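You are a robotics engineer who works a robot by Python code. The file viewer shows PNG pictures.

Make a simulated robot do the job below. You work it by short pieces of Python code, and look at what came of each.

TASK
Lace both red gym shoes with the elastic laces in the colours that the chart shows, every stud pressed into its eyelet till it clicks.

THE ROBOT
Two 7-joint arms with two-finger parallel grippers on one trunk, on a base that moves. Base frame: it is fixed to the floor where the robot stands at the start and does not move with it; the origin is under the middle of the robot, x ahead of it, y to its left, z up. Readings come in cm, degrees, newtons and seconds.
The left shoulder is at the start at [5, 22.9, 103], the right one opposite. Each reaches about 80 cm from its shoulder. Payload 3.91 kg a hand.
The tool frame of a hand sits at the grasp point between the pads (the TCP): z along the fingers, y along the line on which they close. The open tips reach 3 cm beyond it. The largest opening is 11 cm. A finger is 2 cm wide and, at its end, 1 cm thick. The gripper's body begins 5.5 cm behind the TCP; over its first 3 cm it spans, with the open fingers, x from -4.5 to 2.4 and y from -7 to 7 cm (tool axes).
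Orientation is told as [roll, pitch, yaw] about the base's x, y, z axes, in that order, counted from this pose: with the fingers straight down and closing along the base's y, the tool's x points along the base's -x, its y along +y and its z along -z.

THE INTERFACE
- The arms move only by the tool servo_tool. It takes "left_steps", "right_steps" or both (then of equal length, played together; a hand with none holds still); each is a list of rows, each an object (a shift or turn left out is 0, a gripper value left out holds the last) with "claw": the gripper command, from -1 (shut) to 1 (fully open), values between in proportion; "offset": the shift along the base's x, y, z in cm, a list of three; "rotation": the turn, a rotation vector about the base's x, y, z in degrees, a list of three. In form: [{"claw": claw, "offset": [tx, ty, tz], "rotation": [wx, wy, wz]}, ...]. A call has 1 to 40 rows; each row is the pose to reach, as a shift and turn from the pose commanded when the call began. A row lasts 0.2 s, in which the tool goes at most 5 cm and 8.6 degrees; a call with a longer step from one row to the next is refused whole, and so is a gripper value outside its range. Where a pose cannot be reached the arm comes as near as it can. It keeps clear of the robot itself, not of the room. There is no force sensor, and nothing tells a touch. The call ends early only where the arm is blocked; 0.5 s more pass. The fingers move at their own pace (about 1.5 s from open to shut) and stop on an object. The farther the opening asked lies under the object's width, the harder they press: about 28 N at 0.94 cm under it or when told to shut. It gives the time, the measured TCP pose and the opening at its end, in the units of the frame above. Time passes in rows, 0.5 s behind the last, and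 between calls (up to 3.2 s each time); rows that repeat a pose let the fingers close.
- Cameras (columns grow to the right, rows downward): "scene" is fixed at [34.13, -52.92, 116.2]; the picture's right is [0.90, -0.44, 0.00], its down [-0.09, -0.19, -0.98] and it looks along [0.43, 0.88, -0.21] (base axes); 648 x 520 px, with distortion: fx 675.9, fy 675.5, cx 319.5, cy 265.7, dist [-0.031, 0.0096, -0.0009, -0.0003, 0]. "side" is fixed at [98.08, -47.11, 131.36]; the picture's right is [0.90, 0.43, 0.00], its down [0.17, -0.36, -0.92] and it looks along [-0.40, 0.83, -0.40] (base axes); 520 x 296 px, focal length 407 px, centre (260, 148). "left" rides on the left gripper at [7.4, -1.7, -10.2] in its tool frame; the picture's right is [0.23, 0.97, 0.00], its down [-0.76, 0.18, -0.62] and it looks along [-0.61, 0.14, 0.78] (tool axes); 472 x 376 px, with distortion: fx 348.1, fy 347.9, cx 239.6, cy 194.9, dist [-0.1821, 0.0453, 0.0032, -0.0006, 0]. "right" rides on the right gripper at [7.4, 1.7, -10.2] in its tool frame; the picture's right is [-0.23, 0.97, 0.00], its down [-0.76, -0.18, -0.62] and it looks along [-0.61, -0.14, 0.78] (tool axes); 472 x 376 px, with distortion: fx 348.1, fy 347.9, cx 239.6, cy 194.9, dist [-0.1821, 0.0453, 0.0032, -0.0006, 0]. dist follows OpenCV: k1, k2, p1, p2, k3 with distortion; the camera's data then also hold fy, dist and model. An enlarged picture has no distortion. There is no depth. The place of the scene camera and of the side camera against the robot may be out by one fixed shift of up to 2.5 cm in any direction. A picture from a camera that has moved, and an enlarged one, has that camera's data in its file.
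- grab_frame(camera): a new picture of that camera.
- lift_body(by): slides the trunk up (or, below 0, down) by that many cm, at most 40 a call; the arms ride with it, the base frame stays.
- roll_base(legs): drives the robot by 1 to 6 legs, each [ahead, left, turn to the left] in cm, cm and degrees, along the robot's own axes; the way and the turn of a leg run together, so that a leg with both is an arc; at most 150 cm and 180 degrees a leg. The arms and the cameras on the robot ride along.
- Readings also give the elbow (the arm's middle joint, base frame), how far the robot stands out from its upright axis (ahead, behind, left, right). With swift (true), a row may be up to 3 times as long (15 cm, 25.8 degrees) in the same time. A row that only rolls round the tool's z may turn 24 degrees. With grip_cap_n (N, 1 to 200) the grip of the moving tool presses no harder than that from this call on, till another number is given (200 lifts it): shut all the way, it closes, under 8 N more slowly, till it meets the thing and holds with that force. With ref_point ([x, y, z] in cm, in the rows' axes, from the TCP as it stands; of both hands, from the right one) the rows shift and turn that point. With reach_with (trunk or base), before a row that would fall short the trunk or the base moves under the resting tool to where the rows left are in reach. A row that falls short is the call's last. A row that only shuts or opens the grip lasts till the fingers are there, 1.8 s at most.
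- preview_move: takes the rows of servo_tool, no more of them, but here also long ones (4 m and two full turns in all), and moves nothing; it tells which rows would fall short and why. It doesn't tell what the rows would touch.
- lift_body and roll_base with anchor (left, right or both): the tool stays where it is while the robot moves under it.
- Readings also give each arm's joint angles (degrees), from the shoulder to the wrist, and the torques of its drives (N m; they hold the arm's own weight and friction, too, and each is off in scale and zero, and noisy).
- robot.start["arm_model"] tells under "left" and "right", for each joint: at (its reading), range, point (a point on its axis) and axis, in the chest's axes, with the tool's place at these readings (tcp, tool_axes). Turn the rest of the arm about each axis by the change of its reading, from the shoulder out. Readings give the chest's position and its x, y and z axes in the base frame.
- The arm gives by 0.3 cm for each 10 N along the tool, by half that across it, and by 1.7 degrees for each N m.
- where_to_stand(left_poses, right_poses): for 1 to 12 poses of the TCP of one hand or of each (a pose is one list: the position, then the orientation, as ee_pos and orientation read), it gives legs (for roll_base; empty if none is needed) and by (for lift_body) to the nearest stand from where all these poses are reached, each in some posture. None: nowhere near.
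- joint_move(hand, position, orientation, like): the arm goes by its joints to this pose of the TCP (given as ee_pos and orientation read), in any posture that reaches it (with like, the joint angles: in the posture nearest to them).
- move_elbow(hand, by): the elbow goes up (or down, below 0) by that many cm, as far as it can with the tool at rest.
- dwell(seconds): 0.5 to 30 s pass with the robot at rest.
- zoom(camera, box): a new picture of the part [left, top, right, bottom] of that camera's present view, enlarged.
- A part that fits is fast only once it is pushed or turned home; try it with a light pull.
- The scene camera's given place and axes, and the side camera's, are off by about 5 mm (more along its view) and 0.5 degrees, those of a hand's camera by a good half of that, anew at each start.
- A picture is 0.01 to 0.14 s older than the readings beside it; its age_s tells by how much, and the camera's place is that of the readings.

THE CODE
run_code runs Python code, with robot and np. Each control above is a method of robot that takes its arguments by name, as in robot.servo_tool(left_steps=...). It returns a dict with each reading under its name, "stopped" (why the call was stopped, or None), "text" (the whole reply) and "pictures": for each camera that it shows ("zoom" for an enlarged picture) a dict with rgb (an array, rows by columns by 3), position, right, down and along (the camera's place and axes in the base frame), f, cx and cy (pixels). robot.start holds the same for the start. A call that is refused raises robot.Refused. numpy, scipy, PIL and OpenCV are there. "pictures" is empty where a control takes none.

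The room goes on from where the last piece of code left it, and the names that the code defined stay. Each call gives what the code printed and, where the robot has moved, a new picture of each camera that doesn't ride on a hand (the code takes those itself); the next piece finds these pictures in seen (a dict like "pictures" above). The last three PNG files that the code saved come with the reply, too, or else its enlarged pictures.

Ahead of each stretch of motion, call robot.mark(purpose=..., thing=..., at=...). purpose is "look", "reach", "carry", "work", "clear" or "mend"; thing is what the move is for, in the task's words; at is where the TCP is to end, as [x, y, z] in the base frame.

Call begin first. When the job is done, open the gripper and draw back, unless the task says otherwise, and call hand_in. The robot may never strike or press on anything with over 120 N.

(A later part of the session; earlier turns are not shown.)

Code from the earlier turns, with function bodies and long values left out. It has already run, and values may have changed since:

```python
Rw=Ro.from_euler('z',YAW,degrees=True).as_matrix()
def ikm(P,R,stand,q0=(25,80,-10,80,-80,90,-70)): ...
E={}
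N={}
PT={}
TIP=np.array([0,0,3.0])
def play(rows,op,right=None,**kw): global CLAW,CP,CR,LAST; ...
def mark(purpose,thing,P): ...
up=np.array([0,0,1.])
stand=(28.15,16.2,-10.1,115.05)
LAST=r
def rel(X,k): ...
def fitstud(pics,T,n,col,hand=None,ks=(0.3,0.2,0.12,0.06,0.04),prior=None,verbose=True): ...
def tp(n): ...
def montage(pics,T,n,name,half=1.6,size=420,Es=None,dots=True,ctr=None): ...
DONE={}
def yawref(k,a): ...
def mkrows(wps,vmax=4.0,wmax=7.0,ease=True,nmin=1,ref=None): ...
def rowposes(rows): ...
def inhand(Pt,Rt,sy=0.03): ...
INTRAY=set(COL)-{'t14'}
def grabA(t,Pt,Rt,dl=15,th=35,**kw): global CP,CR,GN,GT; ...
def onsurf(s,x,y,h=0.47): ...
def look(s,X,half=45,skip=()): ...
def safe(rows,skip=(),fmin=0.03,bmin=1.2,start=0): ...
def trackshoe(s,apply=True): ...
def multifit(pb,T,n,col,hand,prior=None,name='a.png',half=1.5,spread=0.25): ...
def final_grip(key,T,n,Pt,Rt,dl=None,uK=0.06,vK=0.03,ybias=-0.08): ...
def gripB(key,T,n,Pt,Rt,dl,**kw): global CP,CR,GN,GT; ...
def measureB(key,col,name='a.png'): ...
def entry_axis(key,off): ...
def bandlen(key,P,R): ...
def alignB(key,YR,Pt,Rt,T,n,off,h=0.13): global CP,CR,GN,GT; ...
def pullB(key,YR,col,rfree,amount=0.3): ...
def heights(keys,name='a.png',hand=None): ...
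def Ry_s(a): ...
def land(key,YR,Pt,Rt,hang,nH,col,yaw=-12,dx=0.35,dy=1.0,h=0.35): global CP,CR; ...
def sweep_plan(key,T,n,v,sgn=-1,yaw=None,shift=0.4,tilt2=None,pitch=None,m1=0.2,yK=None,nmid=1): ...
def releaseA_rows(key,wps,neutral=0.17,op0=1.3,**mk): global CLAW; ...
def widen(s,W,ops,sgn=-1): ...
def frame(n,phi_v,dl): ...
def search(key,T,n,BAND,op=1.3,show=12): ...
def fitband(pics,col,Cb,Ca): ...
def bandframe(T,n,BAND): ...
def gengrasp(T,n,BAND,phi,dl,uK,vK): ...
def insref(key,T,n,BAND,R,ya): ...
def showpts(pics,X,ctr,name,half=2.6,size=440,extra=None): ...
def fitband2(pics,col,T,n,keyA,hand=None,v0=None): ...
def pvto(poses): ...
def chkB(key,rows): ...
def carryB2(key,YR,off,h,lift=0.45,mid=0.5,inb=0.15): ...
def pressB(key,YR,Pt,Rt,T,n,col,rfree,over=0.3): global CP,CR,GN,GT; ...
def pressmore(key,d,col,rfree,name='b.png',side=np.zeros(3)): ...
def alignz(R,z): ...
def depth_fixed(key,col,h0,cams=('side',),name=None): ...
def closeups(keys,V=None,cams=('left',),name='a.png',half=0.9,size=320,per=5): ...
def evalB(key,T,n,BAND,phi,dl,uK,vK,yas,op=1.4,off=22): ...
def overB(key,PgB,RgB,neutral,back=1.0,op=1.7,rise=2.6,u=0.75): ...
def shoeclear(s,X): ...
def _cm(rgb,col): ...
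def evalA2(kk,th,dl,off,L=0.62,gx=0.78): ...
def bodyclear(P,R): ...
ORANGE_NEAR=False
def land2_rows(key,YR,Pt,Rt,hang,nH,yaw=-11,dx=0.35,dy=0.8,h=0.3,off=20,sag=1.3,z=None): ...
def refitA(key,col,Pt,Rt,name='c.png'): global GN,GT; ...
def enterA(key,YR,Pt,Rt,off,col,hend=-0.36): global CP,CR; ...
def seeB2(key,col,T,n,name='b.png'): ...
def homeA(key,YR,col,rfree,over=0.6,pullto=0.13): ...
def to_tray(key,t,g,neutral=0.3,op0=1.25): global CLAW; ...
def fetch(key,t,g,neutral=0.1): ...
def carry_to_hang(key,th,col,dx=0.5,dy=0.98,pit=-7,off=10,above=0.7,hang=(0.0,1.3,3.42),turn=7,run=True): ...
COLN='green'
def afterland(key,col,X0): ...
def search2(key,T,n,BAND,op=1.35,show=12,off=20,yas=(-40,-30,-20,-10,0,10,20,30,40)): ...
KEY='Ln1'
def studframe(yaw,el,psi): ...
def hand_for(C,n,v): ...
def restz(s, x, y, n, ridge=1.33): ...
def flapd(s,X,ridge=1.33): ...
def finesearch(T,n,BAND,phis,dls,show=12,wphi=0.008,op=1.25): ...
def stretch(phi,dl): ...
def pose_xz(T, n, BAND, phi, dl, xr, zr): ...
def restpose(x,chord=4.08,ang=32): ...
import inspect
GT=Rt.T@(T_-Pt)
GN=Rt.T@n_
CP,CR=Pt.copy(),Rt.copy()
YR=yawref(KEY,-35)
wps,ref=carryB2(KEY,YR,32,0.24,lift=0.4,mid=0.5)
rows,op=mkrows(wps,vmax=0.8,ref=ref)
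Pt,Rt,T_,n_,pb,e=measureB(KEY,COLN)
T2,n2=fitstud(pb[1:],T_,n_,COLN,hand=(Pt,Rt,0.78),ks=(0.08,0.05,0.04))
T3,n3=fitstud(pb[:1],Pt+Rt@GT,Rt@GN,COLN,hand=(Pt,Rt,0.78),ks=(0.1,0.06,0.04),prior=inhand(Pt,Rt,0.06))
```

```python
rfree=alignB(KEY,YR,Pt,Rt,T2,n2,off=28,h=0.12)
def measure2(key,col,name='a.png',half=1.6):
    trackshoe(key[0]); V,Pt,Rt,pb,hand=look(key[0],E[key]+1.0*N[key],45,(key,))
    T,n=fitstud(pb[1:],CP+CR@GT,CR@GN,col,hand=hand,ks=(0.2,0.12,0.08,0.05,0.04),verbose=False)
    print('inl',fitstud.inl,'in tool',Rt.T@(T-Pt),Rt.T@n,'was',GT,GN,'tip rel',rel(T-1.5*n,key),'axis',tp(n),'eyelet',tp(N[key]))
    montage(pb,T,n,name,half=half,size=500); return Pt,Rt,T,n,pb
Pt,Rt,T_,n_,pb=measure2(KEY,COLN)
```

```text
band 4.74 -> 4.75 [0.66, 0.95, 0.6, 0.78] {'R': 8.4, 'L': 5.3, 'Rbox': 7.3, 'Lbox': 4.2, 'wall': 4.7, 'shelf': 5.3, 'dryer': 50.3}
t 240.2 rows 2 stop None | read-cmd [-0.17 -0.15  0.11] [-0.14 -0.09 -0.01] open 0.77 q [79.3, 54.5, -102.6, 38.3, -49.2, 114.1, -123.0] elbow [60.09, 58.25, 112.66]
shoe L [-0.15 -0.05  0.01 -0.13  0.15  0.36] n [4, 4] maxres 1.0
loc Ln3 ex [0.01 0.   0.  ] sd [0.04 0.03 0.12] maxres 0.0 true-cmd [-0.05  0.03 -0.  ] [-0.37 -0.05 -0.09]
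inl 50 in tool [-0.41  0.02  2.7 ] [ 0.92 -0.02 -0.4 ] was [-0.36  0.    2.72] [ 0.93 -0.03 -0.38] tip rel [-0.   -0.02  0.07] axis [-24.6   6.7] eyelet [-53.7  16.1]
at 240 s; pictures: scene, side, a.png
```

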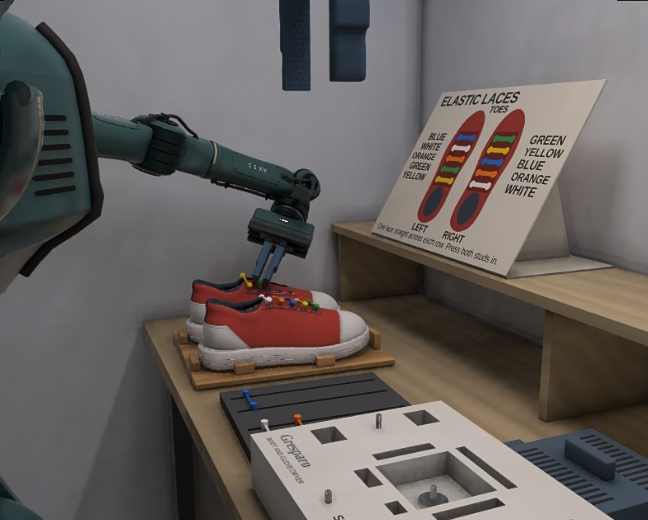

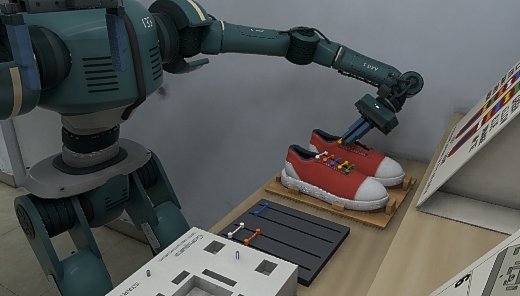

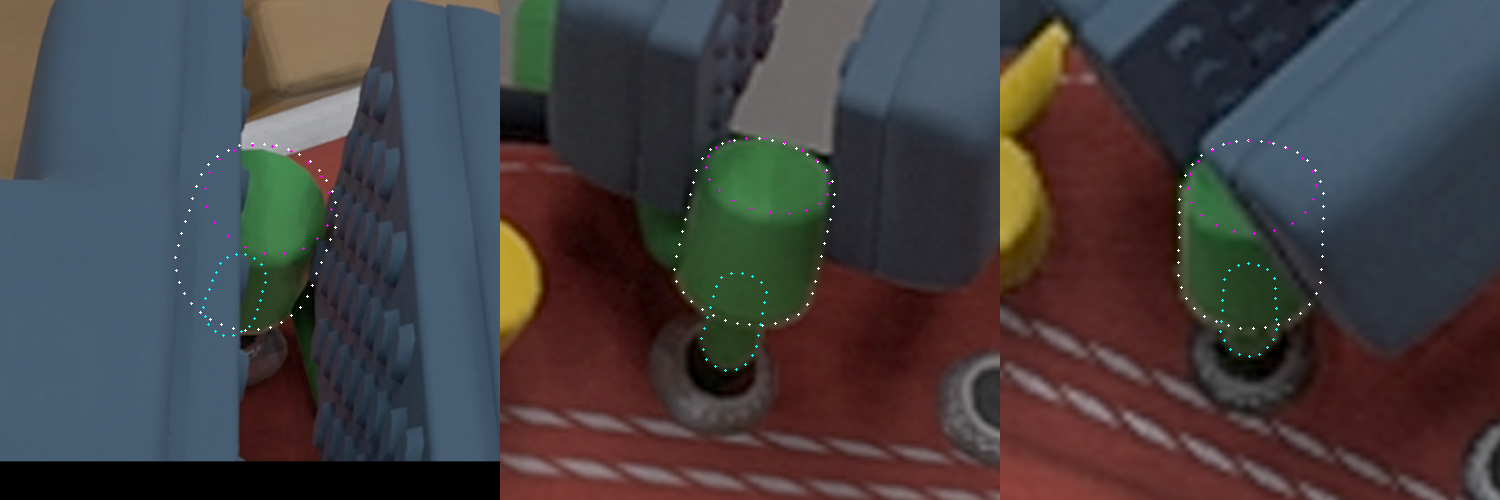

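```python
pressB(KEY,YR,Pt,Rt,T_,n_,COLN,rfree,over=0.6)
```

```text
off 29.9 end clear [0.41, 0.45, 0.31, 0.67] {'R': 7.9, 'L': 4.7, 'Rbox': 7.3, 'Lbox': 4.1, 'wall': 13.6, 'shelf': 4.3, 'dryer': 43.6}
t 241.9 rows 7 stop None | read-cmd [ 0.02 -0.56  0.47] [-0.14 -0.04 -0.08] open 0.77 q [90.5, 54.5, -114.6, 56.7, -63.1, 105.4, -98.5] elbow [60.66, 58.36, 115.55]
  press force [ 1.47  6.7  -4.93] -8.2
shoe L [-0.14 -0.02  0.01 -0.1   0.16  0.33] n [3, 2] maxres 0.5
loc Ln3 Ln4 ex [ 0.01 -0.01 -0.03] sd [0.04 0.03 0.08] maxres 0.5 true-cmd [ 0.06 -0.45  0.36] [-0.24 -0.05 -0.05]
  underside: outline [-0.01 -0.02 -0.09] inl 47 by hand [0.02 0.01 0.01]
at 242 s; pictures: scene, side, b.png
```

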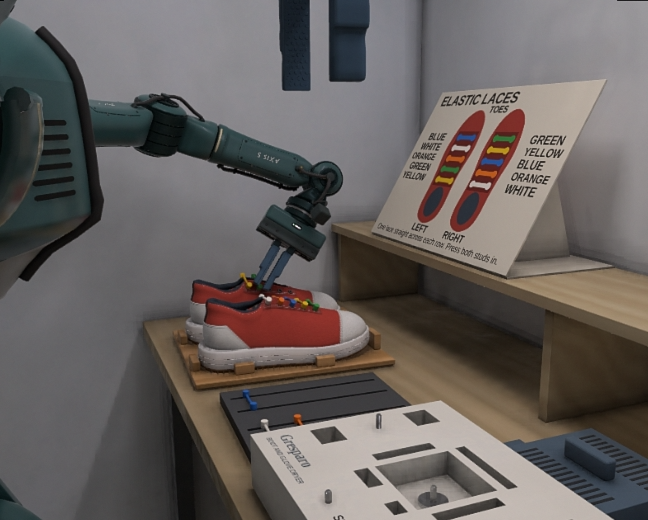

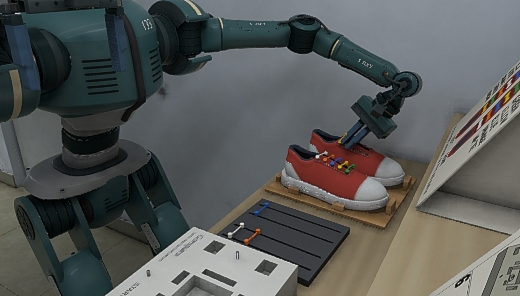

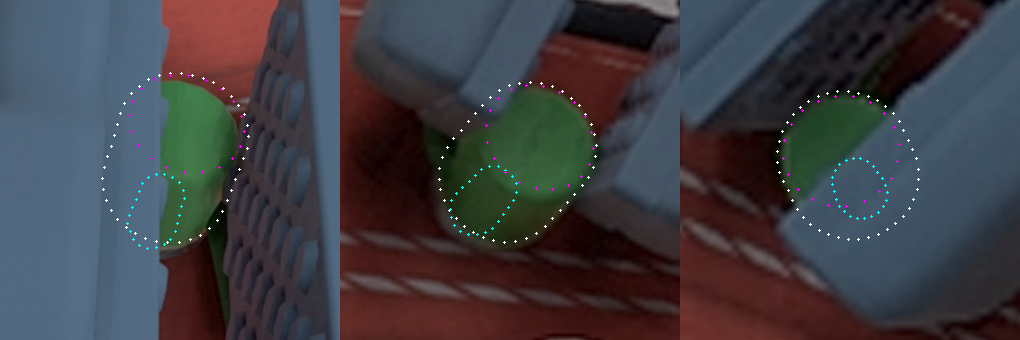

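```python
pullB(KEY,YR,COLN,rfree,amount=0.15)
```

```text
t 242.5 rows 2 stop None | read-cmd [-0.03 -0.01  0.04] [ 0.1  -0.19 -0.14] open 0.77 q [90.7, 54.6, -114.6, 57.3, -63.4, 105.4, -97.9] elbow [60.52, 58.52, 115.66]
  pull force [2.97 0.37 3.18] 1.7
shoe L [-0.14 -0.03  0.01 -0.09  0.15  0.3 ] n [3, 2] maxres 0.5
  eyelet came along by 0.0
loc Ln3 Ln4 ex [-0.01 -0.11 -0.06] sd [0.04 0.03 0.08] maxres 0.4 true-cmd [-0.    0.12 -0.1 ] [ 0.14 -0.16 -0.2 ]
  underside: outline [-0.01 -0.02 -0.1 ] inl 48 by hand [ 0.02 -0.   -0.02]
at 243 s; pictures: scene, side, a.png
```

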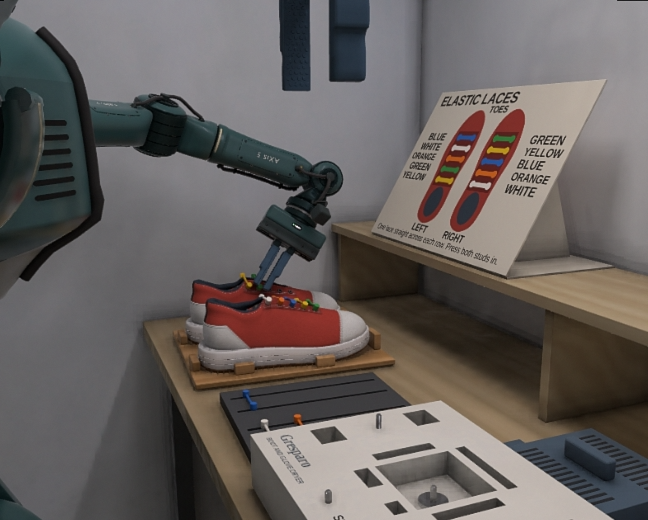

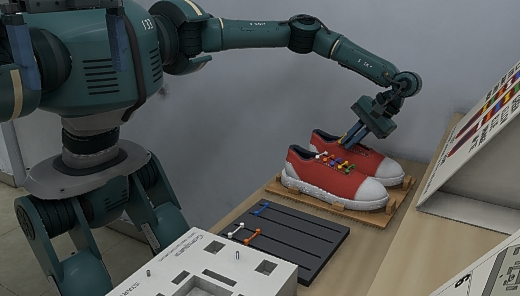

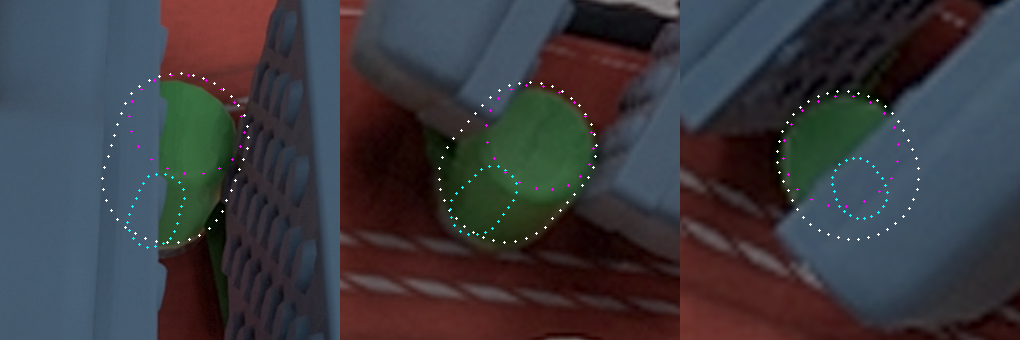

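```python
DONE[KEY]=COLN
print(INTRAY, ORANGE_NEAR if 'ORANGE_NEAR' in globals() else None)
for th in (-15,-20,-25,-30):
    for dl in (12,18,24):
        evalA2('Lf2',th,dl,10,gx=0.77)
```

```text
{'t10', 't21', 't20'} False
Lf2 th -15 dl 12 [0.35, 0.46, 0.07, 0.71] -0.07 wall 2.8 L 7.5 shelf 11.4 lean [23.  10.2] [  88.   71. -102.   60.  -62.   91. -120.] 0.0 [ 54.  64. 114.]
Lf2 th -15 dl 18 [0.32, 0.48, -0.0, 0.67] -0.08 wall 4.9 L 7.3 shelf 12.3 lean [17.4  7.9] [  88.   73. -100.   67.  -69.   88. -114.] 0.0 [ 53.  65. 114.]
Lf2 th -15 dl 24 [0.3, 0.47, -0.01, 0.62] -0.15 wall 7.2 L 6.9 shelf 13.0 lean [11.7  5.8] [  88.   75.  -97.   74.  -76.   86. -109.] 0.0 [ 52.  65. 114.]
Lf2 th -20 dl 12 [0.35, 0.45, 0.12, 0.83] 0.04 wall 2.6 L 7.6 shelf 11.7 lean [23.4  9.1] [  87.   71. -101.   60.  -62.   91. -125.] 0.0 [ 54.  64. 114.]
Lf2 th -20 dl 18 [0.32, 0.52, 0.05, 0.79] -0.0 wall 4.7 L 7.4 shelf 12.6 lean [18.   6.4] [  87.   74.  -98.   68.  -69.   87. -119.] 0.0 [ 52.  65. 114.]
Lf2 th -20 dl 24 [0.3, 0.54, 0.03, 0.73] -0.08 wall 6.9 L 6.8 shelf 13.2 lean [12.5  3.8] [  86.   77.  -95.   75.  -76.   85. -114.] 0.0 [ 51.  66. 114.]
Lf2 th -25 dl 12 [0.35, 0.44, 0.22, 0.94] 0.19 wall 2.4 L 7.6 shelf 12.0 lean [23.9  8.1] [  86.   72.  -99.   61.  -62.   90. -129.] 0.0 [ 53.  64. 114.]
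Lf2 th -25 dl 18 [0.32, 0.53, 0.16, 0.9] 0.12 wall 4.4 L 7.4 shelf 12.8 lean [18.7  4.9] [  85.   75.  -96.   69.  -69.   86. -124.] 0.0 [ 52.  65. 114.]
Lf2 th -25 dl 24 [0.3, 0.6, 0.09, 0.85] 0.04 wall 6.5 L 6.9 shelf 13.5 lean [13.4  2. ] [  83.   78.  -92.   76.  -76.   83. -119.] 0.0 [ 51.  66. 114.]
Lf2 th -30 dl 12 [0.35, 0.45, 0.34, 1.05] 0.33 wall 2.3 L 7.7 shelf 12.2 lean [24.4  7.2] [  85.   72.  -97.   62.  -62.   89. -134.] 0.0 [ 53.  64. 114.]
Lf2 th -30 dl 18 [0.33, 0.54, 0.26, 1.01] 0.25 wall 4.1 L 7.2 shelf 13.0 lean [19.5  3.5] [  83.   76.  -93.   70.  -69.   85. -129.] 0.0 [ 51.  65. 114.]
Lf2 th -30 dl 24 [0.3, 0.63, 0.17, 0.95] 0.17 wall 6.0 L 7.0 shelf 13.8 lean [14.4  0.1] [  81.   79.  -89.   77.  -75.   82. -123.] 0.0 [ 50.  66. 114.]
at 243 s; pictures: none, as the robot has not moved
```

```python
G=dict(dl=17,th=-28,L=0.62,gx=0.77)
evalA2('Lf2',G['th'],G['dl'],10,gx=0.77)
rows,op,(Pg,Rg)=to_tray('Ln1','t21f',G,0.1); safe(rows,('Ln1',)); safe(rows,('Ln1',),fmin=0.9,start=4)
print(Pg,bodyclear(Pg,Rg),ikm(Pg,Rg,stand,LAST['left_joint angles']))
print({k:(Rw.T@v).round(2) for k,v in PT.items() if k[:3] in INTRAY})
for P,R in rowposes(rows): print((P+R@TIP).round(1),tp(-R[:,2]),min(bodyclear(P,R).values()))
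```

```text
Lf2 th -28 dl 17 [0.33, 0.53, 0.22, 0.97] 0.21 wall 3.9 L 7.3 shelf 12.7 lean [20.   4.7] [  85.   75.  -95.   68.  -68.   86. -128.] 0.0 [ 52.  65. 114.]
15 rows; least clearance finger-shoe, finger-studs, body-shoe, room [0.54 0.19 5.1  3.6 ] every row is in reach
15 rows; least clearance finger-shoe, finger-studs, body-shoe, room [1.02 1.84 6.5  5.3 ] every row is in reach
[66.94 18.65 82.9 ] {'R': 5.6, 'L': 5.6, 'Rbox': 5.6, 'Lbox': 5.6, 'wall': 53.6, 'shelf': 24.0, 'dryer': 4.2} (array([  87.,   20., -114.,  110., -108.,   84.,  -21.]), 0.0, array([ 68.,  42., 113.]))
{'t10f': array([59.92, 37.05, 80.47]), 't10n': array([59.92, 32.72, 80.48]), 't20f': array([59.92, 27.08, 80.45]), 't20n': array([59.9 , 22.75, 80.46]), 't21f': array([64.09, 27.13, 80.43]), 't21n': array([64.1 , 22.75, 80.47])}
[75.8 52.9 88.5] [10.8 36.1] 4.2
[75.8 52.9 88.5] [10.8 36.1] 4.2
[76.4 52.7 89. ] [10.8 36.1] 3.7
[76.4 52.  90.2] [10.6 35.9] 3.6
[75.7 49.2 92.3] [ 7.6 31.7] 5.5
[74.7 45.8 92.2] [ 4.1 26.6] 8.0
[73.6 41.8 92. ] [ 0.1 20.8] 8.8
[72.6 37.9 91.4] [-3.8 14.6] 8.5
[71.5 34.1 90.2] [-7.5  8.2] 8.6
[70.5 30.3 88.7] [-10.4   2.4] 11.6
[69.4 26.6 87.2] [-12.5  -2.1] 10.6
[68.1 22.7 85.6] [-14.2  -6.1] 9.5
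[67.5 20.3 84. ] [-14.9  -8.1] 8.1
[67.4 19.6 82.5] [-15.   -8.2] 6.6
[67.4 19.4 81.2] [-15.   -8.2] 5.3
at 243 s; pictures: scene, side
```

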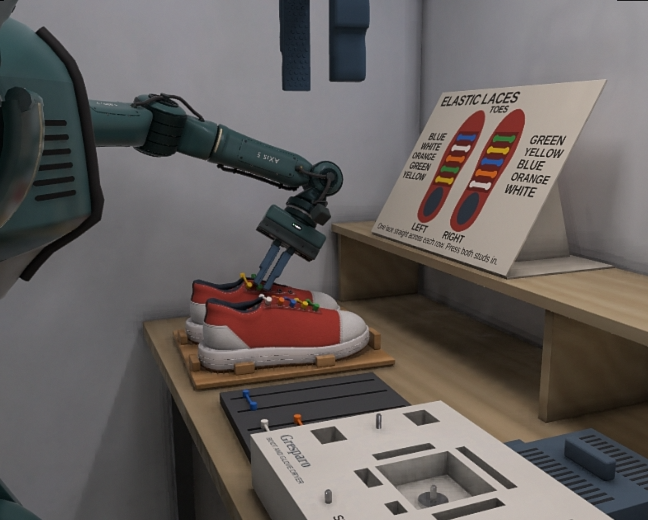

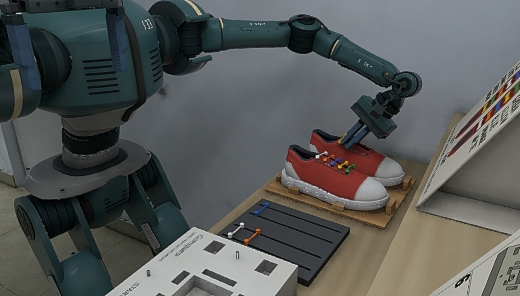

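```python
Pt,Rt=fetch('Ln1','t21f',G,0.1)
```

```text
15 rows; least clearance finger-shoe, finger-studs, body-shoe, room [0.54 0.19 5.1  3.6 ] every row is in reach
15 rows; least clearance finger-shoe, finger-studs, body-shoe, room [1.02 1.84 6.5  5.3 ] every row is in reach
t 245.9 rows 15 stop None | read-cmd [-0.06 -0.12  0.13] [0.06 0.08 0.33] open 1.86 q [89.5, 18.7, -116.1, 109.9, -106.2, 81.6, -19.6] elbow [68.02, 40.74, 115.42]
['t21f', 't20f', 't21n', 't10n']
loc: ex [-0.07  0.05  0.04 -0.02  0.01 -0.02] maxres 1.6 true-cmd [ 0.01 -0.01  0.18] [0.17 0.03 0.36]
shoe L [-0.13 -0.04  0.   -0.09  0.13  0.25] n [0, 5] maxres 1.0
at 246 s; pictures: scene, side, b.png, c.png
```

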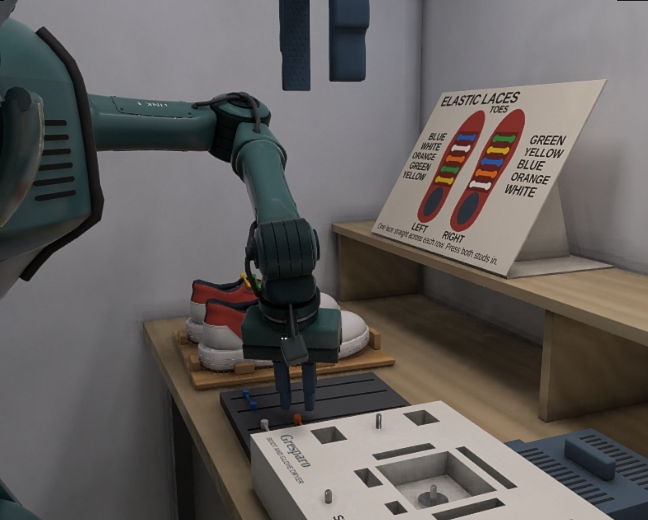

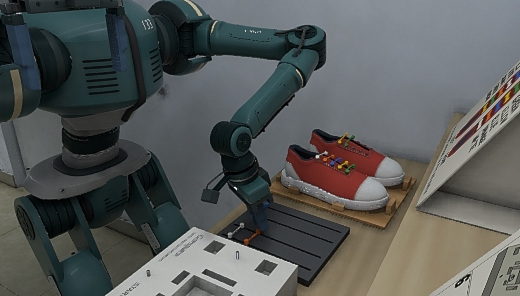

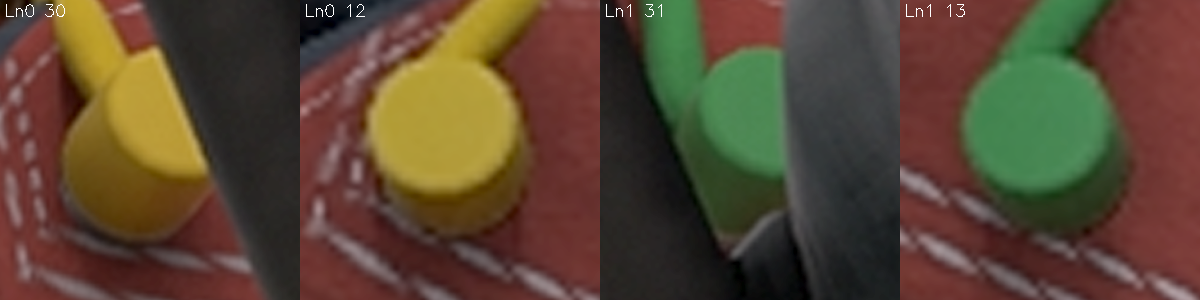

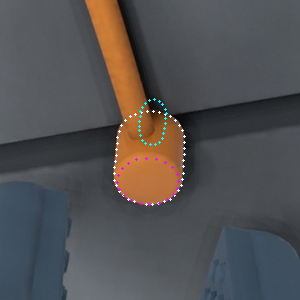

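```python
r=grabA('t21f',Pt,Rt,**G)
KEY='Lf2'; COLN='orange'; TH=G['th']
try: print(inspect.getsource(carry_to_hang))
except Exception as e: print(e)
```

```text
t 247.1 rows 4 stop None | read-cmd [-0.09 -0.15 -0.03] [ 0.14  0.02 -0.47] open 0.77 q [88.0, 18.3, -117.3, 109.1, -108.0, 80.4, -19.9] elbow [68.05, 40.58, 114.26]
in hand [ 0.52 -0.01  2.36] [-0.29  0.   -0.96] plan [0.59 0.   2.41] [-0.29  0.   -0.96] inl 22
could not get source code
at 247 s; pictures: scene, side, a.png
```

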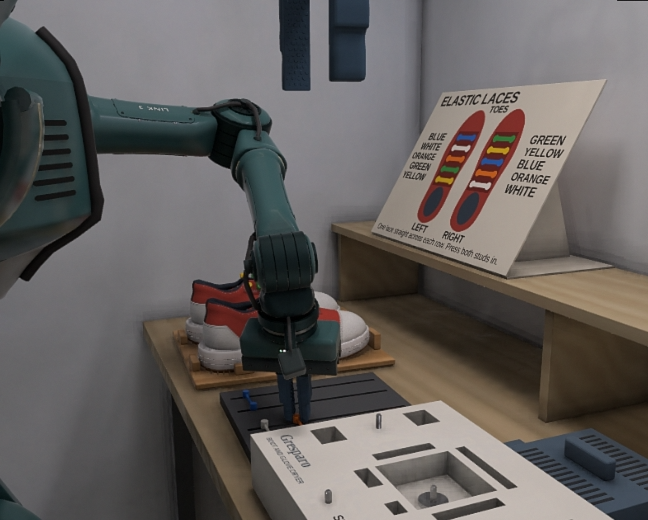

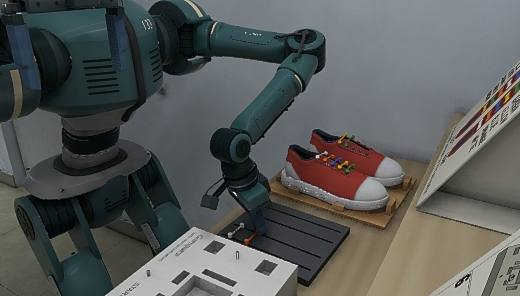

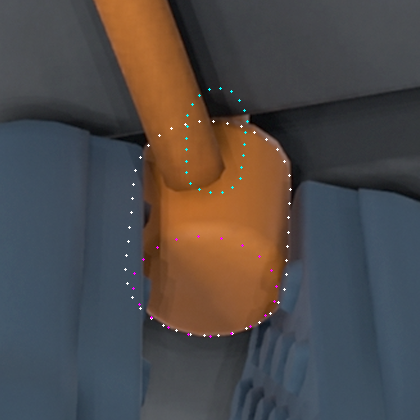

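```python
YR,Pt,Rt,hang,nH,pb=carry_to_hang(KEY,TH,COLN,dx=0.4,dy=1.05)
```

```text
14 rows; least clearance finger-shoe, finger-studs, body-shoe, room [1.1  3.05 6.6  5.5 ] every row is in reach
hanging stud over shoes [7.6 7.1 3.  2.6 5.3 6.6 2.8 0.6]
t 250.3 rows 14 stop None | read-cmd [-0.15  0.02 -0.14] [ 0.09 -0.11 -0.29] open 0.74 q [99.8, 81.4, -106.1, 87.5, -79.2, 79.6, -107.5] elbow [49.07, 66.92, 117.5]
shoe L [-0.13 -0.02 -0.   -0.15  0.13  0.15] n [5, 5] maxres 1.3
loc Ln0 Lf0 Ln1 Lf1 Ln2 Ln3 Ln4 Lf4 ex [-0.07  0.01 -0.05] sd [0.03 0.04 0.03] maxres 2.5 true-cmd [-0.1  -0.02 -0.02] [ 0.09 -0.15 -0.4 ]
B centre [70.9  64.16 89.42] axis [-0.06 -0.99  0.1 ] yaw(top to toe) -3 elev 6 band [-0.05  0.1   0.99] inl [143, 132, 88] over surf [1.15]
hang [ 0.17 -1.48 -3.4 ]
at 251 s; pictures: scene, side, b.png
```

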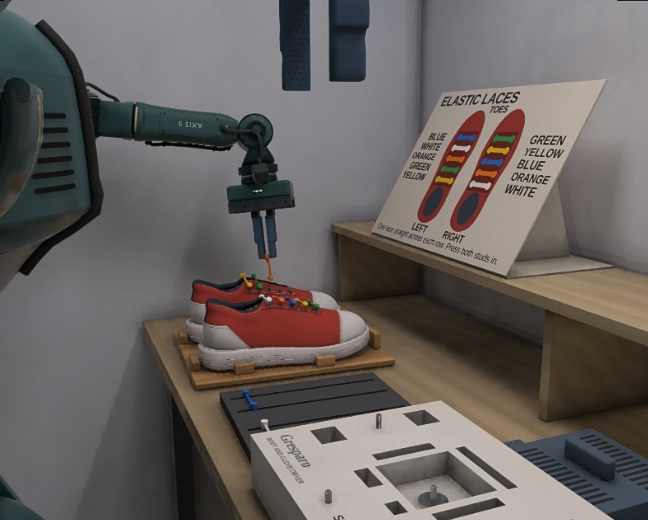

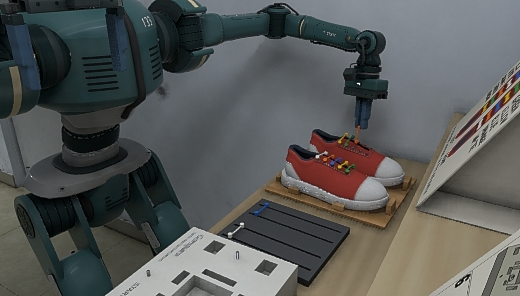

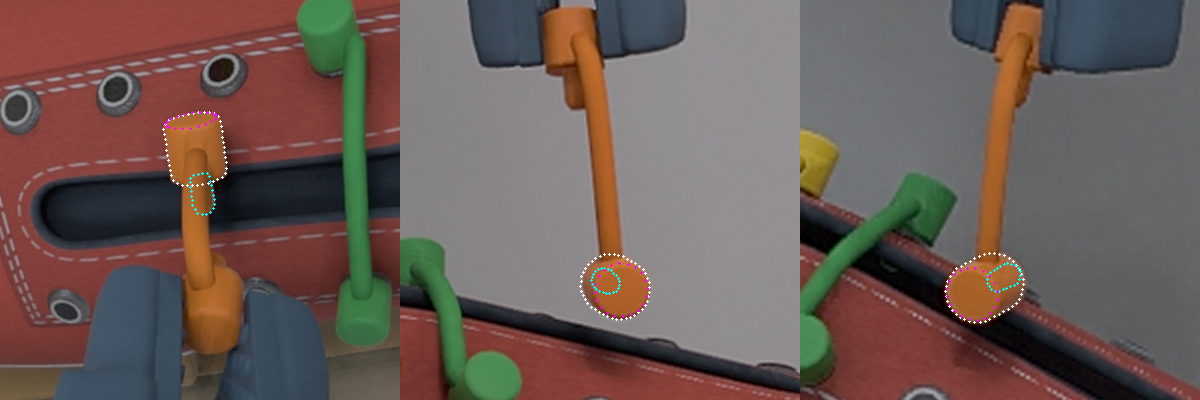

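```python
CP=CP+0.6*(Pt-CP); OFF=8
rows=land2_rows(KEY,YR,Pt,Rt,hang,nH,yaw=-3,dx=0.33,dy=1.05,off=OFF,h=0.28,sag=0.9); safe(rows)
q=Rw.T@E['Ln2']; X0=onsurf('L',q[0]+0.35,q[1]+1.0)
rfree=play(rows,0.0)
Pt,Rt,TB,nB,pb=afterland(KEY,COLN,X0)
```

```text
turn 0 B lands [70.76 64.39 88.74] hang 3.71 reach at hover 3.5 seated 3.08 pin over surface [2.81 2.45 2.14 1.73 1.3  0.91 0.63 0.47]
8 rows; least clearance finger-shoe, finger-studs, body-shoe, room [1.18 0.46 7.7  6.8 ] every row is in reach
t 252.5 rows 8 stop None | read-cmd [ 0.    0.02 -0.02] [-0.12 -0.38 -0.12] open 0.74 q [98.2, 74.1, -113.1, 73.1, -71.2, 81.3, -123.0] elbow [52.49, 65.18, 117.26]
shoe L [-0.13 -0.02 -0.   -0.18  0.12  0.12] n [5, 5] maxres 1.1
loc Lf0 Lf1 Ln2 Ln3 Ln4 Lf4 ex [-0.11  0.17 -0.1 ] sd [0.03 0.03 0.03] maxres 2.2 true-cmd [ 0.08 -0.03 -0.02] [-0.18 -0.37 -0.1 ]
tip rel [ 0.11 -0.03  0.27]
B centre [71.19 64.02 88.64] axis [ 0.33 -0.92  0.19] yaw(top to toe) 20 elev 11 band [0.15 0.25 0.96] inl [147, 122, 71] over surf [0.65]
B [71.19 64.02 88.64] yaw 20 elev 11 inl [147, 147, 147, 147, 147] in tool [ 3.73 -2.58  4.26] [ 0.64 -0.77 -0.02]
A in tool [ 0.59 -0.01  2.29] [-0.26  0.01 -0.96] was [ 0.52 -0.01  2.36] [-0.29  0.   -0.96] inl 82 tip rel [ 0.1  -0.07  0.31]
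at 253 s; pictures: scene, side, a.png, b.png, c.png
```

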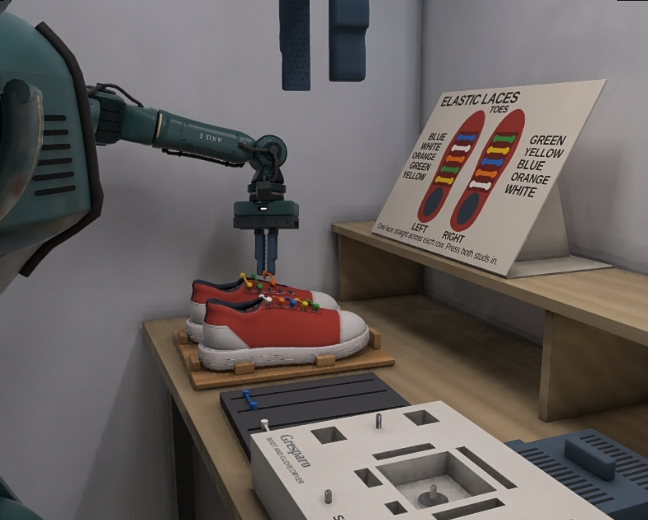

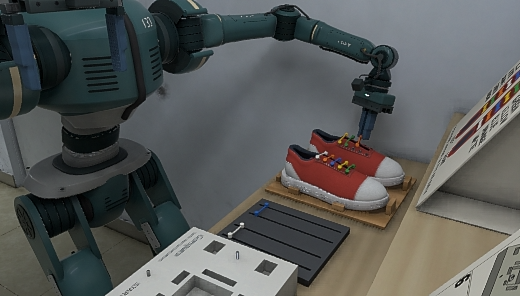

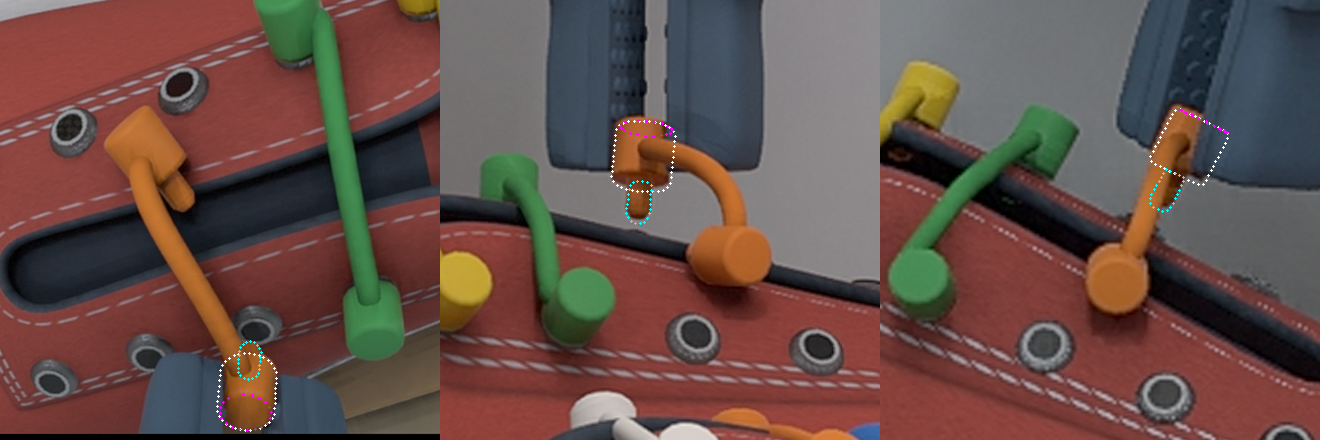

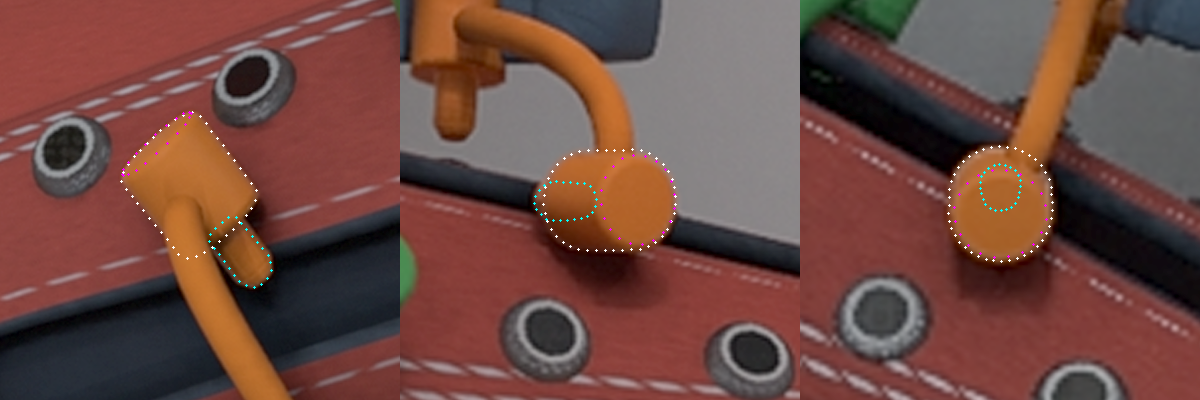

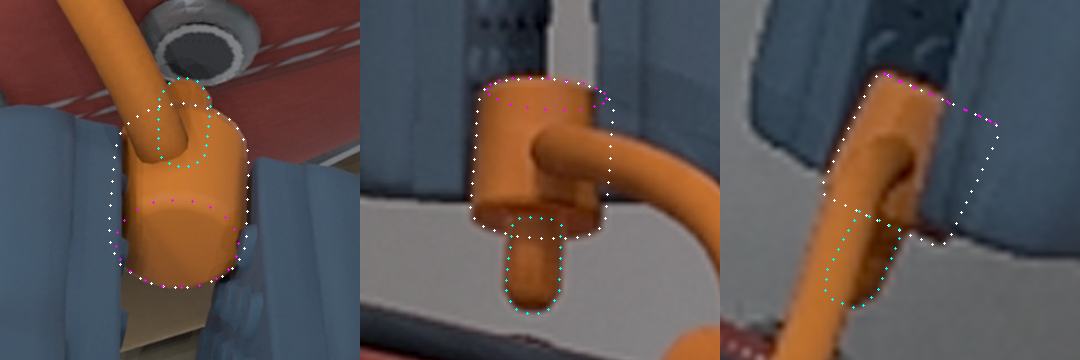

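```python
enterA(KEY,YR,Pt,Rt,OFF,COLN)
Pt,Rt,TB,nB,pb=seeB2(KEY,COLN,TB,nB)
```

```text
{'R': 10.7, 'L': 7.6, 'Rbox': 10.1, 'Lbox': 7.6, 'wall': 3.3, 'shelf': 12.3, 'dryer': 52.0} [0.23, 0.37, 0.23, 0.97]
t 253.7 rows 3 stop None | read-cmd [ 0.03 -0.07  0.02] [-0.21  0.07  0.18] open 0.74 q [93.4, 72.3, -111.3, 64.3, -60.6, 83.6, -132.1] elbow [53.03, 64.6, 116.5]
shoe L [-0.1  -0.02 -0.01 -0.22  0.14 -0.02] n [5, 5] maxres 1.2
loc Lf0 Lf1 Ln2 Ln3 Ln4 Lf4 ex [-0.12  0.01 -0.13] sd [0.03 0.03 0.03] maxres 2.2 true-cmd [0.11 0.08 0.15] [-0.24  0.1  -0.02]
B [71.23 63.98 88.61] yaw 20 elev 8 inl [154, 153, 153, 153, 153] in tool [ 3.47 -2.66  4.42] [ 0.61 -0.77  0.18]
A underside by hand [ 0.01 -0.03  0.43]
at 254 s; pictures: scene, side, b.png
```

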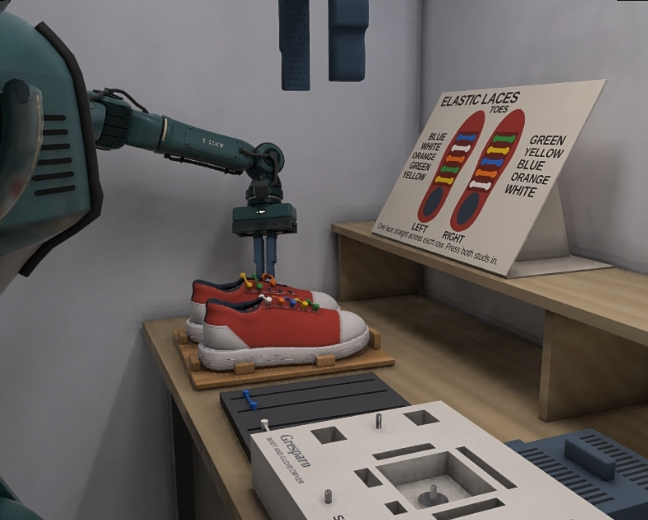

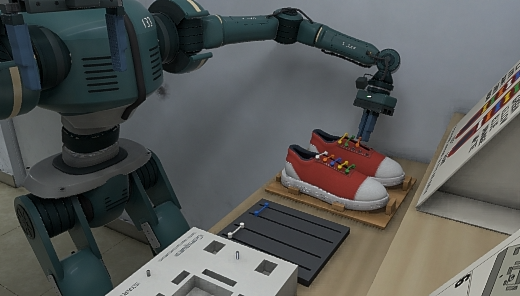

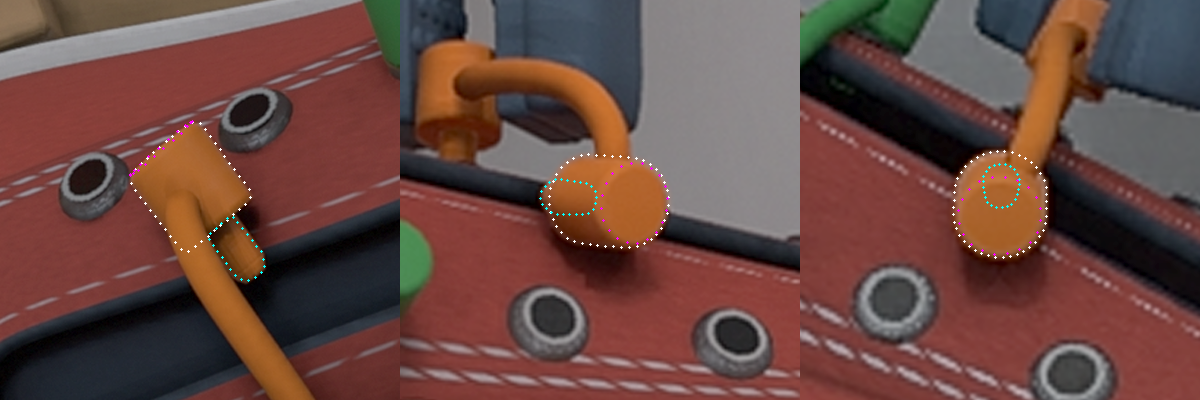

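```python
give=homeA(KEY,YR,COLN,rfree,over=0.62,pullto=0.1)
Pt,Rt,TB,nB,pb=seeB2(KEY,COLN,TB,nB)
```

```text
t 254.5 rows 3 stop None | read-cmd [-0.02  0.2   0.37] [ 0.01 -0.06  0.11] open 0.74 q [92.9, 72.5, -111.2, 65.2, -60.7, 82.7, -131.6] elbow [53.19, 64.57, 116.68]
shoe L [-0.1  -0.03 -0.01 -0.2   0.11 -0.03] n [5, 4] maxres 1.1
  press: give 0.57 F -9.4 underside [ 0.02 -0.03 -0.04]
t 255.4 rows 2 stop None | read-cmd [-0.21 -0.13 -0.17] [ 0.07  0.02 -0.03] open 0.74 q [92.9, 72.4, -111.2, 64.9, -60.7, 83.2, -131.9] elbow [53.05, 64.27, 116.44]
shoe L [-0.08  0.03  0.   -0.21  0.13  0.12] n [5, 5] maxres 0.9
  pull: give -0.1 F 3.0 underside [ 0.02 -0.02 -0.04] eyelet came 0.04
shoe L [-0.08  0.03  0.   -0.21  0.1   0.17] n [5, 4] maxres 1.1
loc Lf0 Ln1 Lf1 Ln2 Ln3 Ln4 Lf4 ex [ 0.04 -0.02 -0.02] sd [0.03 0.03 0.03] maxres 2.6 true-cmd [-0.   -0.04 -0.09] [-0.21  0.05 -0.17]
B [71.21 63.94 88.56] yaw 17 elev 2 inl [158, 158, 158, 158, 158] in tool [ 3.4  -2.67  4.1 ] [ 0.61 -0.74  0.28]
A underside by hand [ 0.02 -0.03 -0.04]
at 255 s; pictures: scene, side, a.png, b.png
```

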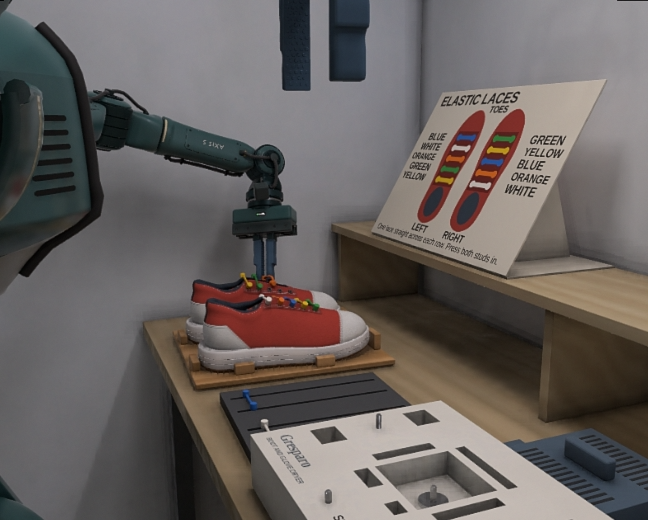

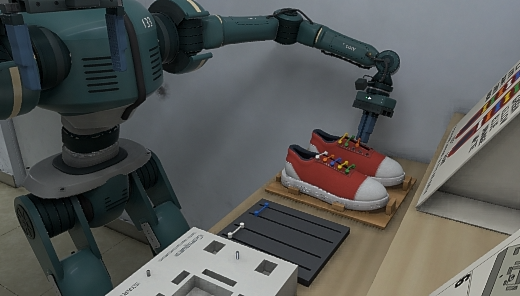

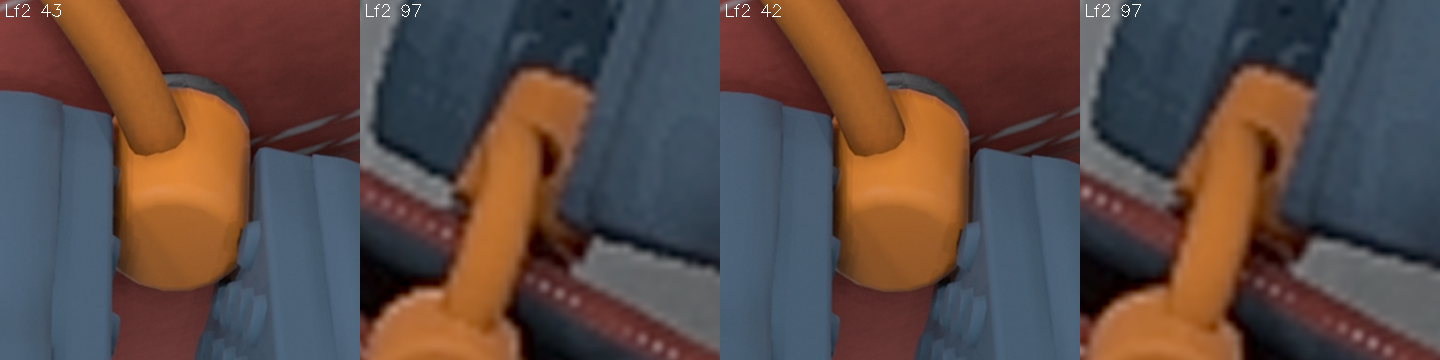

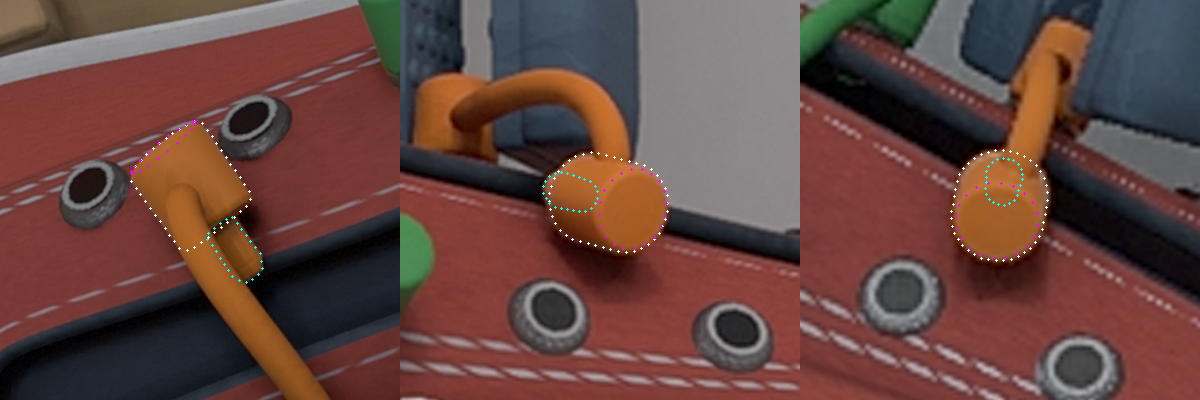

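```python
DONE[KEY]=COLN
hand=(Pt,Rt,LAST['left_opening'])
BAND=fitband2(pb,COLN,TB,nB,'Lf2',hand,v0=up); print(Rw.T@bandframe(TB,nB,BAND)[0])
for ph,dl in [(0,64),(-10,64),(-20,64),(10,64),(-10,55),(0,55)]:
    evalB('Ln2',TB,nB,BAND,ph,dl,-0.66,0,[-25,-15,-5],op=1.7)
```

```text
[(np.float64(-0.425), -18), (np.float64(-0.424), -16), (np.float64(-0.424), -15), (np.float64(-0.423), -12), (np.float64(-0.422), -9)] [-0.32 -0.57  0.18 -0.01 -0.29]
[0.24 0.12 0.96]
phi 0 dl 64 -0.66 0 lean [-18.3  21.3] x [ 0.2 -0.9 -0.4] L 0.58 band 0.36 0.82 clear [0.39, 0.37, 0.59, 0.85] [0.43, 0.39, 1.02, 1.2]
     ya -25 lean [15.7 22.6] [36.4 21. ] [0.34, 0.37, 0.19, 0.52] -0.07 body 5.9 wall 4.1 [  88.   63. -109.   53.  -45.   99. -110.]
     ya -15 lean [16.3 13.3] [37.7 10.5] [0.35, 0.41, 0.08, 0.38] -0.17 body 5.6 wall 3.5 [  84.   71. -100.   63.  -48.   91. -101.]
     ya -5 lean [15.9  3.9] [37.5 -0.1] [0.36, 0.41, 0.0, 0.27] -0.25 body 5.0 wall 3.4 [ 75.  78. -88.  72. -51.  82. -94.]
phi -10 dl 64 -0.66 0 lean [-15.8  30.3] x [ 0.1 -0.9 -0.4] L 0.58 band 0.33 0.77 clear [0.15, 0.13, 0.71, 1.02] [0.26, 0.23, 1.05, 1.3]
     ya -25 lean [14.  31.7] [33.5 30.9] [0.34, 0.39, 0.24, 0.6] 0.09 body 5.7 wall 5.1 [  89.   55. -117.   41.  -42.  107. -119.]
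     ya -15 lean [15.7 22.6] [36.4 21. ] [0.34, 0.37, 0.19, 0.52] -0.07 body 5.9 wall 4.1 [  88.   63. -109.   53.  -45.   99. -110.]
     ya -5 lean [16.3 13.3] [37.7 10.5] [0.35, 0.41, 0.08, 0.38] -0.17 body 5.6 wall 3.5 [  84.   71. -100.   63.  -48.   91. -101.]
phi -20 dl 64 -0.66 0 lean [-13.5  39.3] x [ 0.  -0.9 -0.3] L 0.58 band 0.24 0.66 clear [-0.1, -0.11, 0.93, 1.23] [0.09, 0.11, 1.13, 1.44]
     ya -25 lean [11.3 40.5] [29.2 40. ] [0.34, 0.47, 0.35, 0.69] 0.27 body 4.3 wall 6.7 [  89.   42. -140.   26.  -27.  115. -134.]
     ya -15 lean [14.  31.7] [33.5 30.9] [0.34, 0.39, 0.24, 0.6] 0.09 body 5.7 wall 5.1 [  89.   55. -117.   41.  -42.  107. -119.]
     ya -5 lean [15.7 22.6] [36.4 21. ] [0.34, 0.37, 0.19, 0.52] -0.07 body 5.9 wall 4.1 [  88.   63. -109.   53.  -45.   99. -110.]
phi 10 dl 64 -0.66 0 lean [-21.   12.2] x [ 0.2 -0.9 -0.4] L 0.58 band 0.29 0.75 clear [0.52, 0.57, 0.52, 0.71] [0.52, 0.57, 0.99, 1.15]
     ya -25 lean [16.3 13.3] [37.7 10.5] [0.35, 0.41, 0.08, 0.38] -0.17 body 5.6 wall 3.5 [  84.   71. -100.   63.  -48.   91. -101.]
     ya -15 lean [15.9  3.9] [37.5 -0.1] [0.36, 0.41, 0.0, 0.27] -0.25 body 5.0 wall 3.4 [ 75.  78. -88.  72. -51.  82. -94.]
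     ya -5 lean [14.4 -5.3] [ 35.8 -10.3] [0.36, 0.42, -0.1, 0.26] -0.35 body 3.6 wall 3.9 [ 60.  84. -71.  81. -53.  73. -87.]
phi -10 dl 55 -0.66 0 lean [-24.4  33. ] x [ 0.  -0.9 -0.5] L 0.6 band 0.35 0.79 clear [0.12, -0.04, 0.59, 1.01] [0.26, 0.11, 0.95, 1.3]
     ya -25 lean [ 5.2 29.5] [25.3 26.8] [0.34, 0.45, 0.17, 0.59] -0.03 body 6.2 wall 8.1 [  92.   59. -114.   53.  -52.  101. -112.]
     ya -15 lean [ 6.8 21.4] [27.6 18.5] [0.34, 0.41, 0.11, 0.53] -0.14 body 6.2 wall 7.2 [  91.   66. -107.   62.  -55.   95. -103.]
     ya -5 lean [ 7.3 13.2] [28.8  9.8] [0.35, 0.41, 0.06, 0.38] -0.2 body 5.9 wall 6.6 [ 86.  73. -99.  70. -58.  88. -94.]
phi 0 dl 55 -0.66 0 lean [-26.9  24.3] x [ 0.1 -0.8 -0.5] L 0.6 band 0.37 0.83 clear [0.34, 0.18, 0.53, 0.85] [0.41, 0.22, 0.99, 1.2]
     ya -25 lean [ 6.8 21.4] [27.6 18.5] [0.34, 0.41, 0.11, 0.53] -0.14 body 6.2 wall 7.2 [  91.   66. -107.   62.  -55.   95. -103.]
     ya -15 lean [ 7.3 13.2] [28.8  9.8] [0.35, 0.41, 0.06, 0.38] -0.2 body 5.9 wall 6.6 [ 86.  73. -99.  70. -58.  88. -94.]
     ya -5 lean [6.9 4.9] [28.6  1.1] [0.36, 0.44, -0.01, 0.33] -0.26 body 4.9 wall 6.4 [ 78.  78. -88.  78. -61.  81. -86.]
at 255 s; pictures: none, as the robot has not moved
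```

```python
PgB,RgB=gengrasp(TB,nB,BAND,-2,64,-0.66,0)
rows,op=overB('Lf2',PgB,RgB,0.1)
for P,R in rowposes(rows): print((Rw.T@(P+R@TIP)).round(1),tp(-R[:,2]),min(bodyclear(P,R).values()))
```

```text
to band/free stud [-0.05, 0.17, 0.43, 1.08, 1.27, 1.29, 1.17, 1.01, 0.85, 0.84, 0.97, 1.14, 1.21, 1.01, 0.82, 0.7]
16 rows; least clearance finger-shoe, finger-studs, body-shoe, room [0.28 0.2  7.2  2.7 ] every row is in reach
[70.9 67.9 88.1] [21.1  6.5] 3.5
[70.9 67.9 88.1] [21.1  6.5] 3.5
[71.  68.4 88.8] [21.1  6.5] 3.0
[71.2 68.7 89.4] [21.1  6.5] 2.7
[71.3 68.6 89.6] [20.6  6.5] 3.0
[71.4 68.3 89.8] [18.7  6.5] 4.1
[71.5 67.7 90. ] [15.3  6.7] 6.1
[71.7 66.8 90.2] [10.9  7.3] 8.0
[71.8 65.9 90.3] [5.7 8.5] 8.1
[72.  65.  90.4] [ 0.4 10.3] 7.9
[72.1 64.3 90.4] [-4.4 12.5] 8.0
[72.2 63.8 90.4] [-8.4 14.9] 8.5
[72.2 63.5 90.4] [-11.5  17.1] 7.7
[72.  63.2 90. ] [-14.   19.2] 7.1
[71.8 63.  89.5] [-16.1  21.3] 6.7
[71.7 62.9 89. ] [-17.8  23.1] 6.3
at 255 s; pictures: scene, side
```

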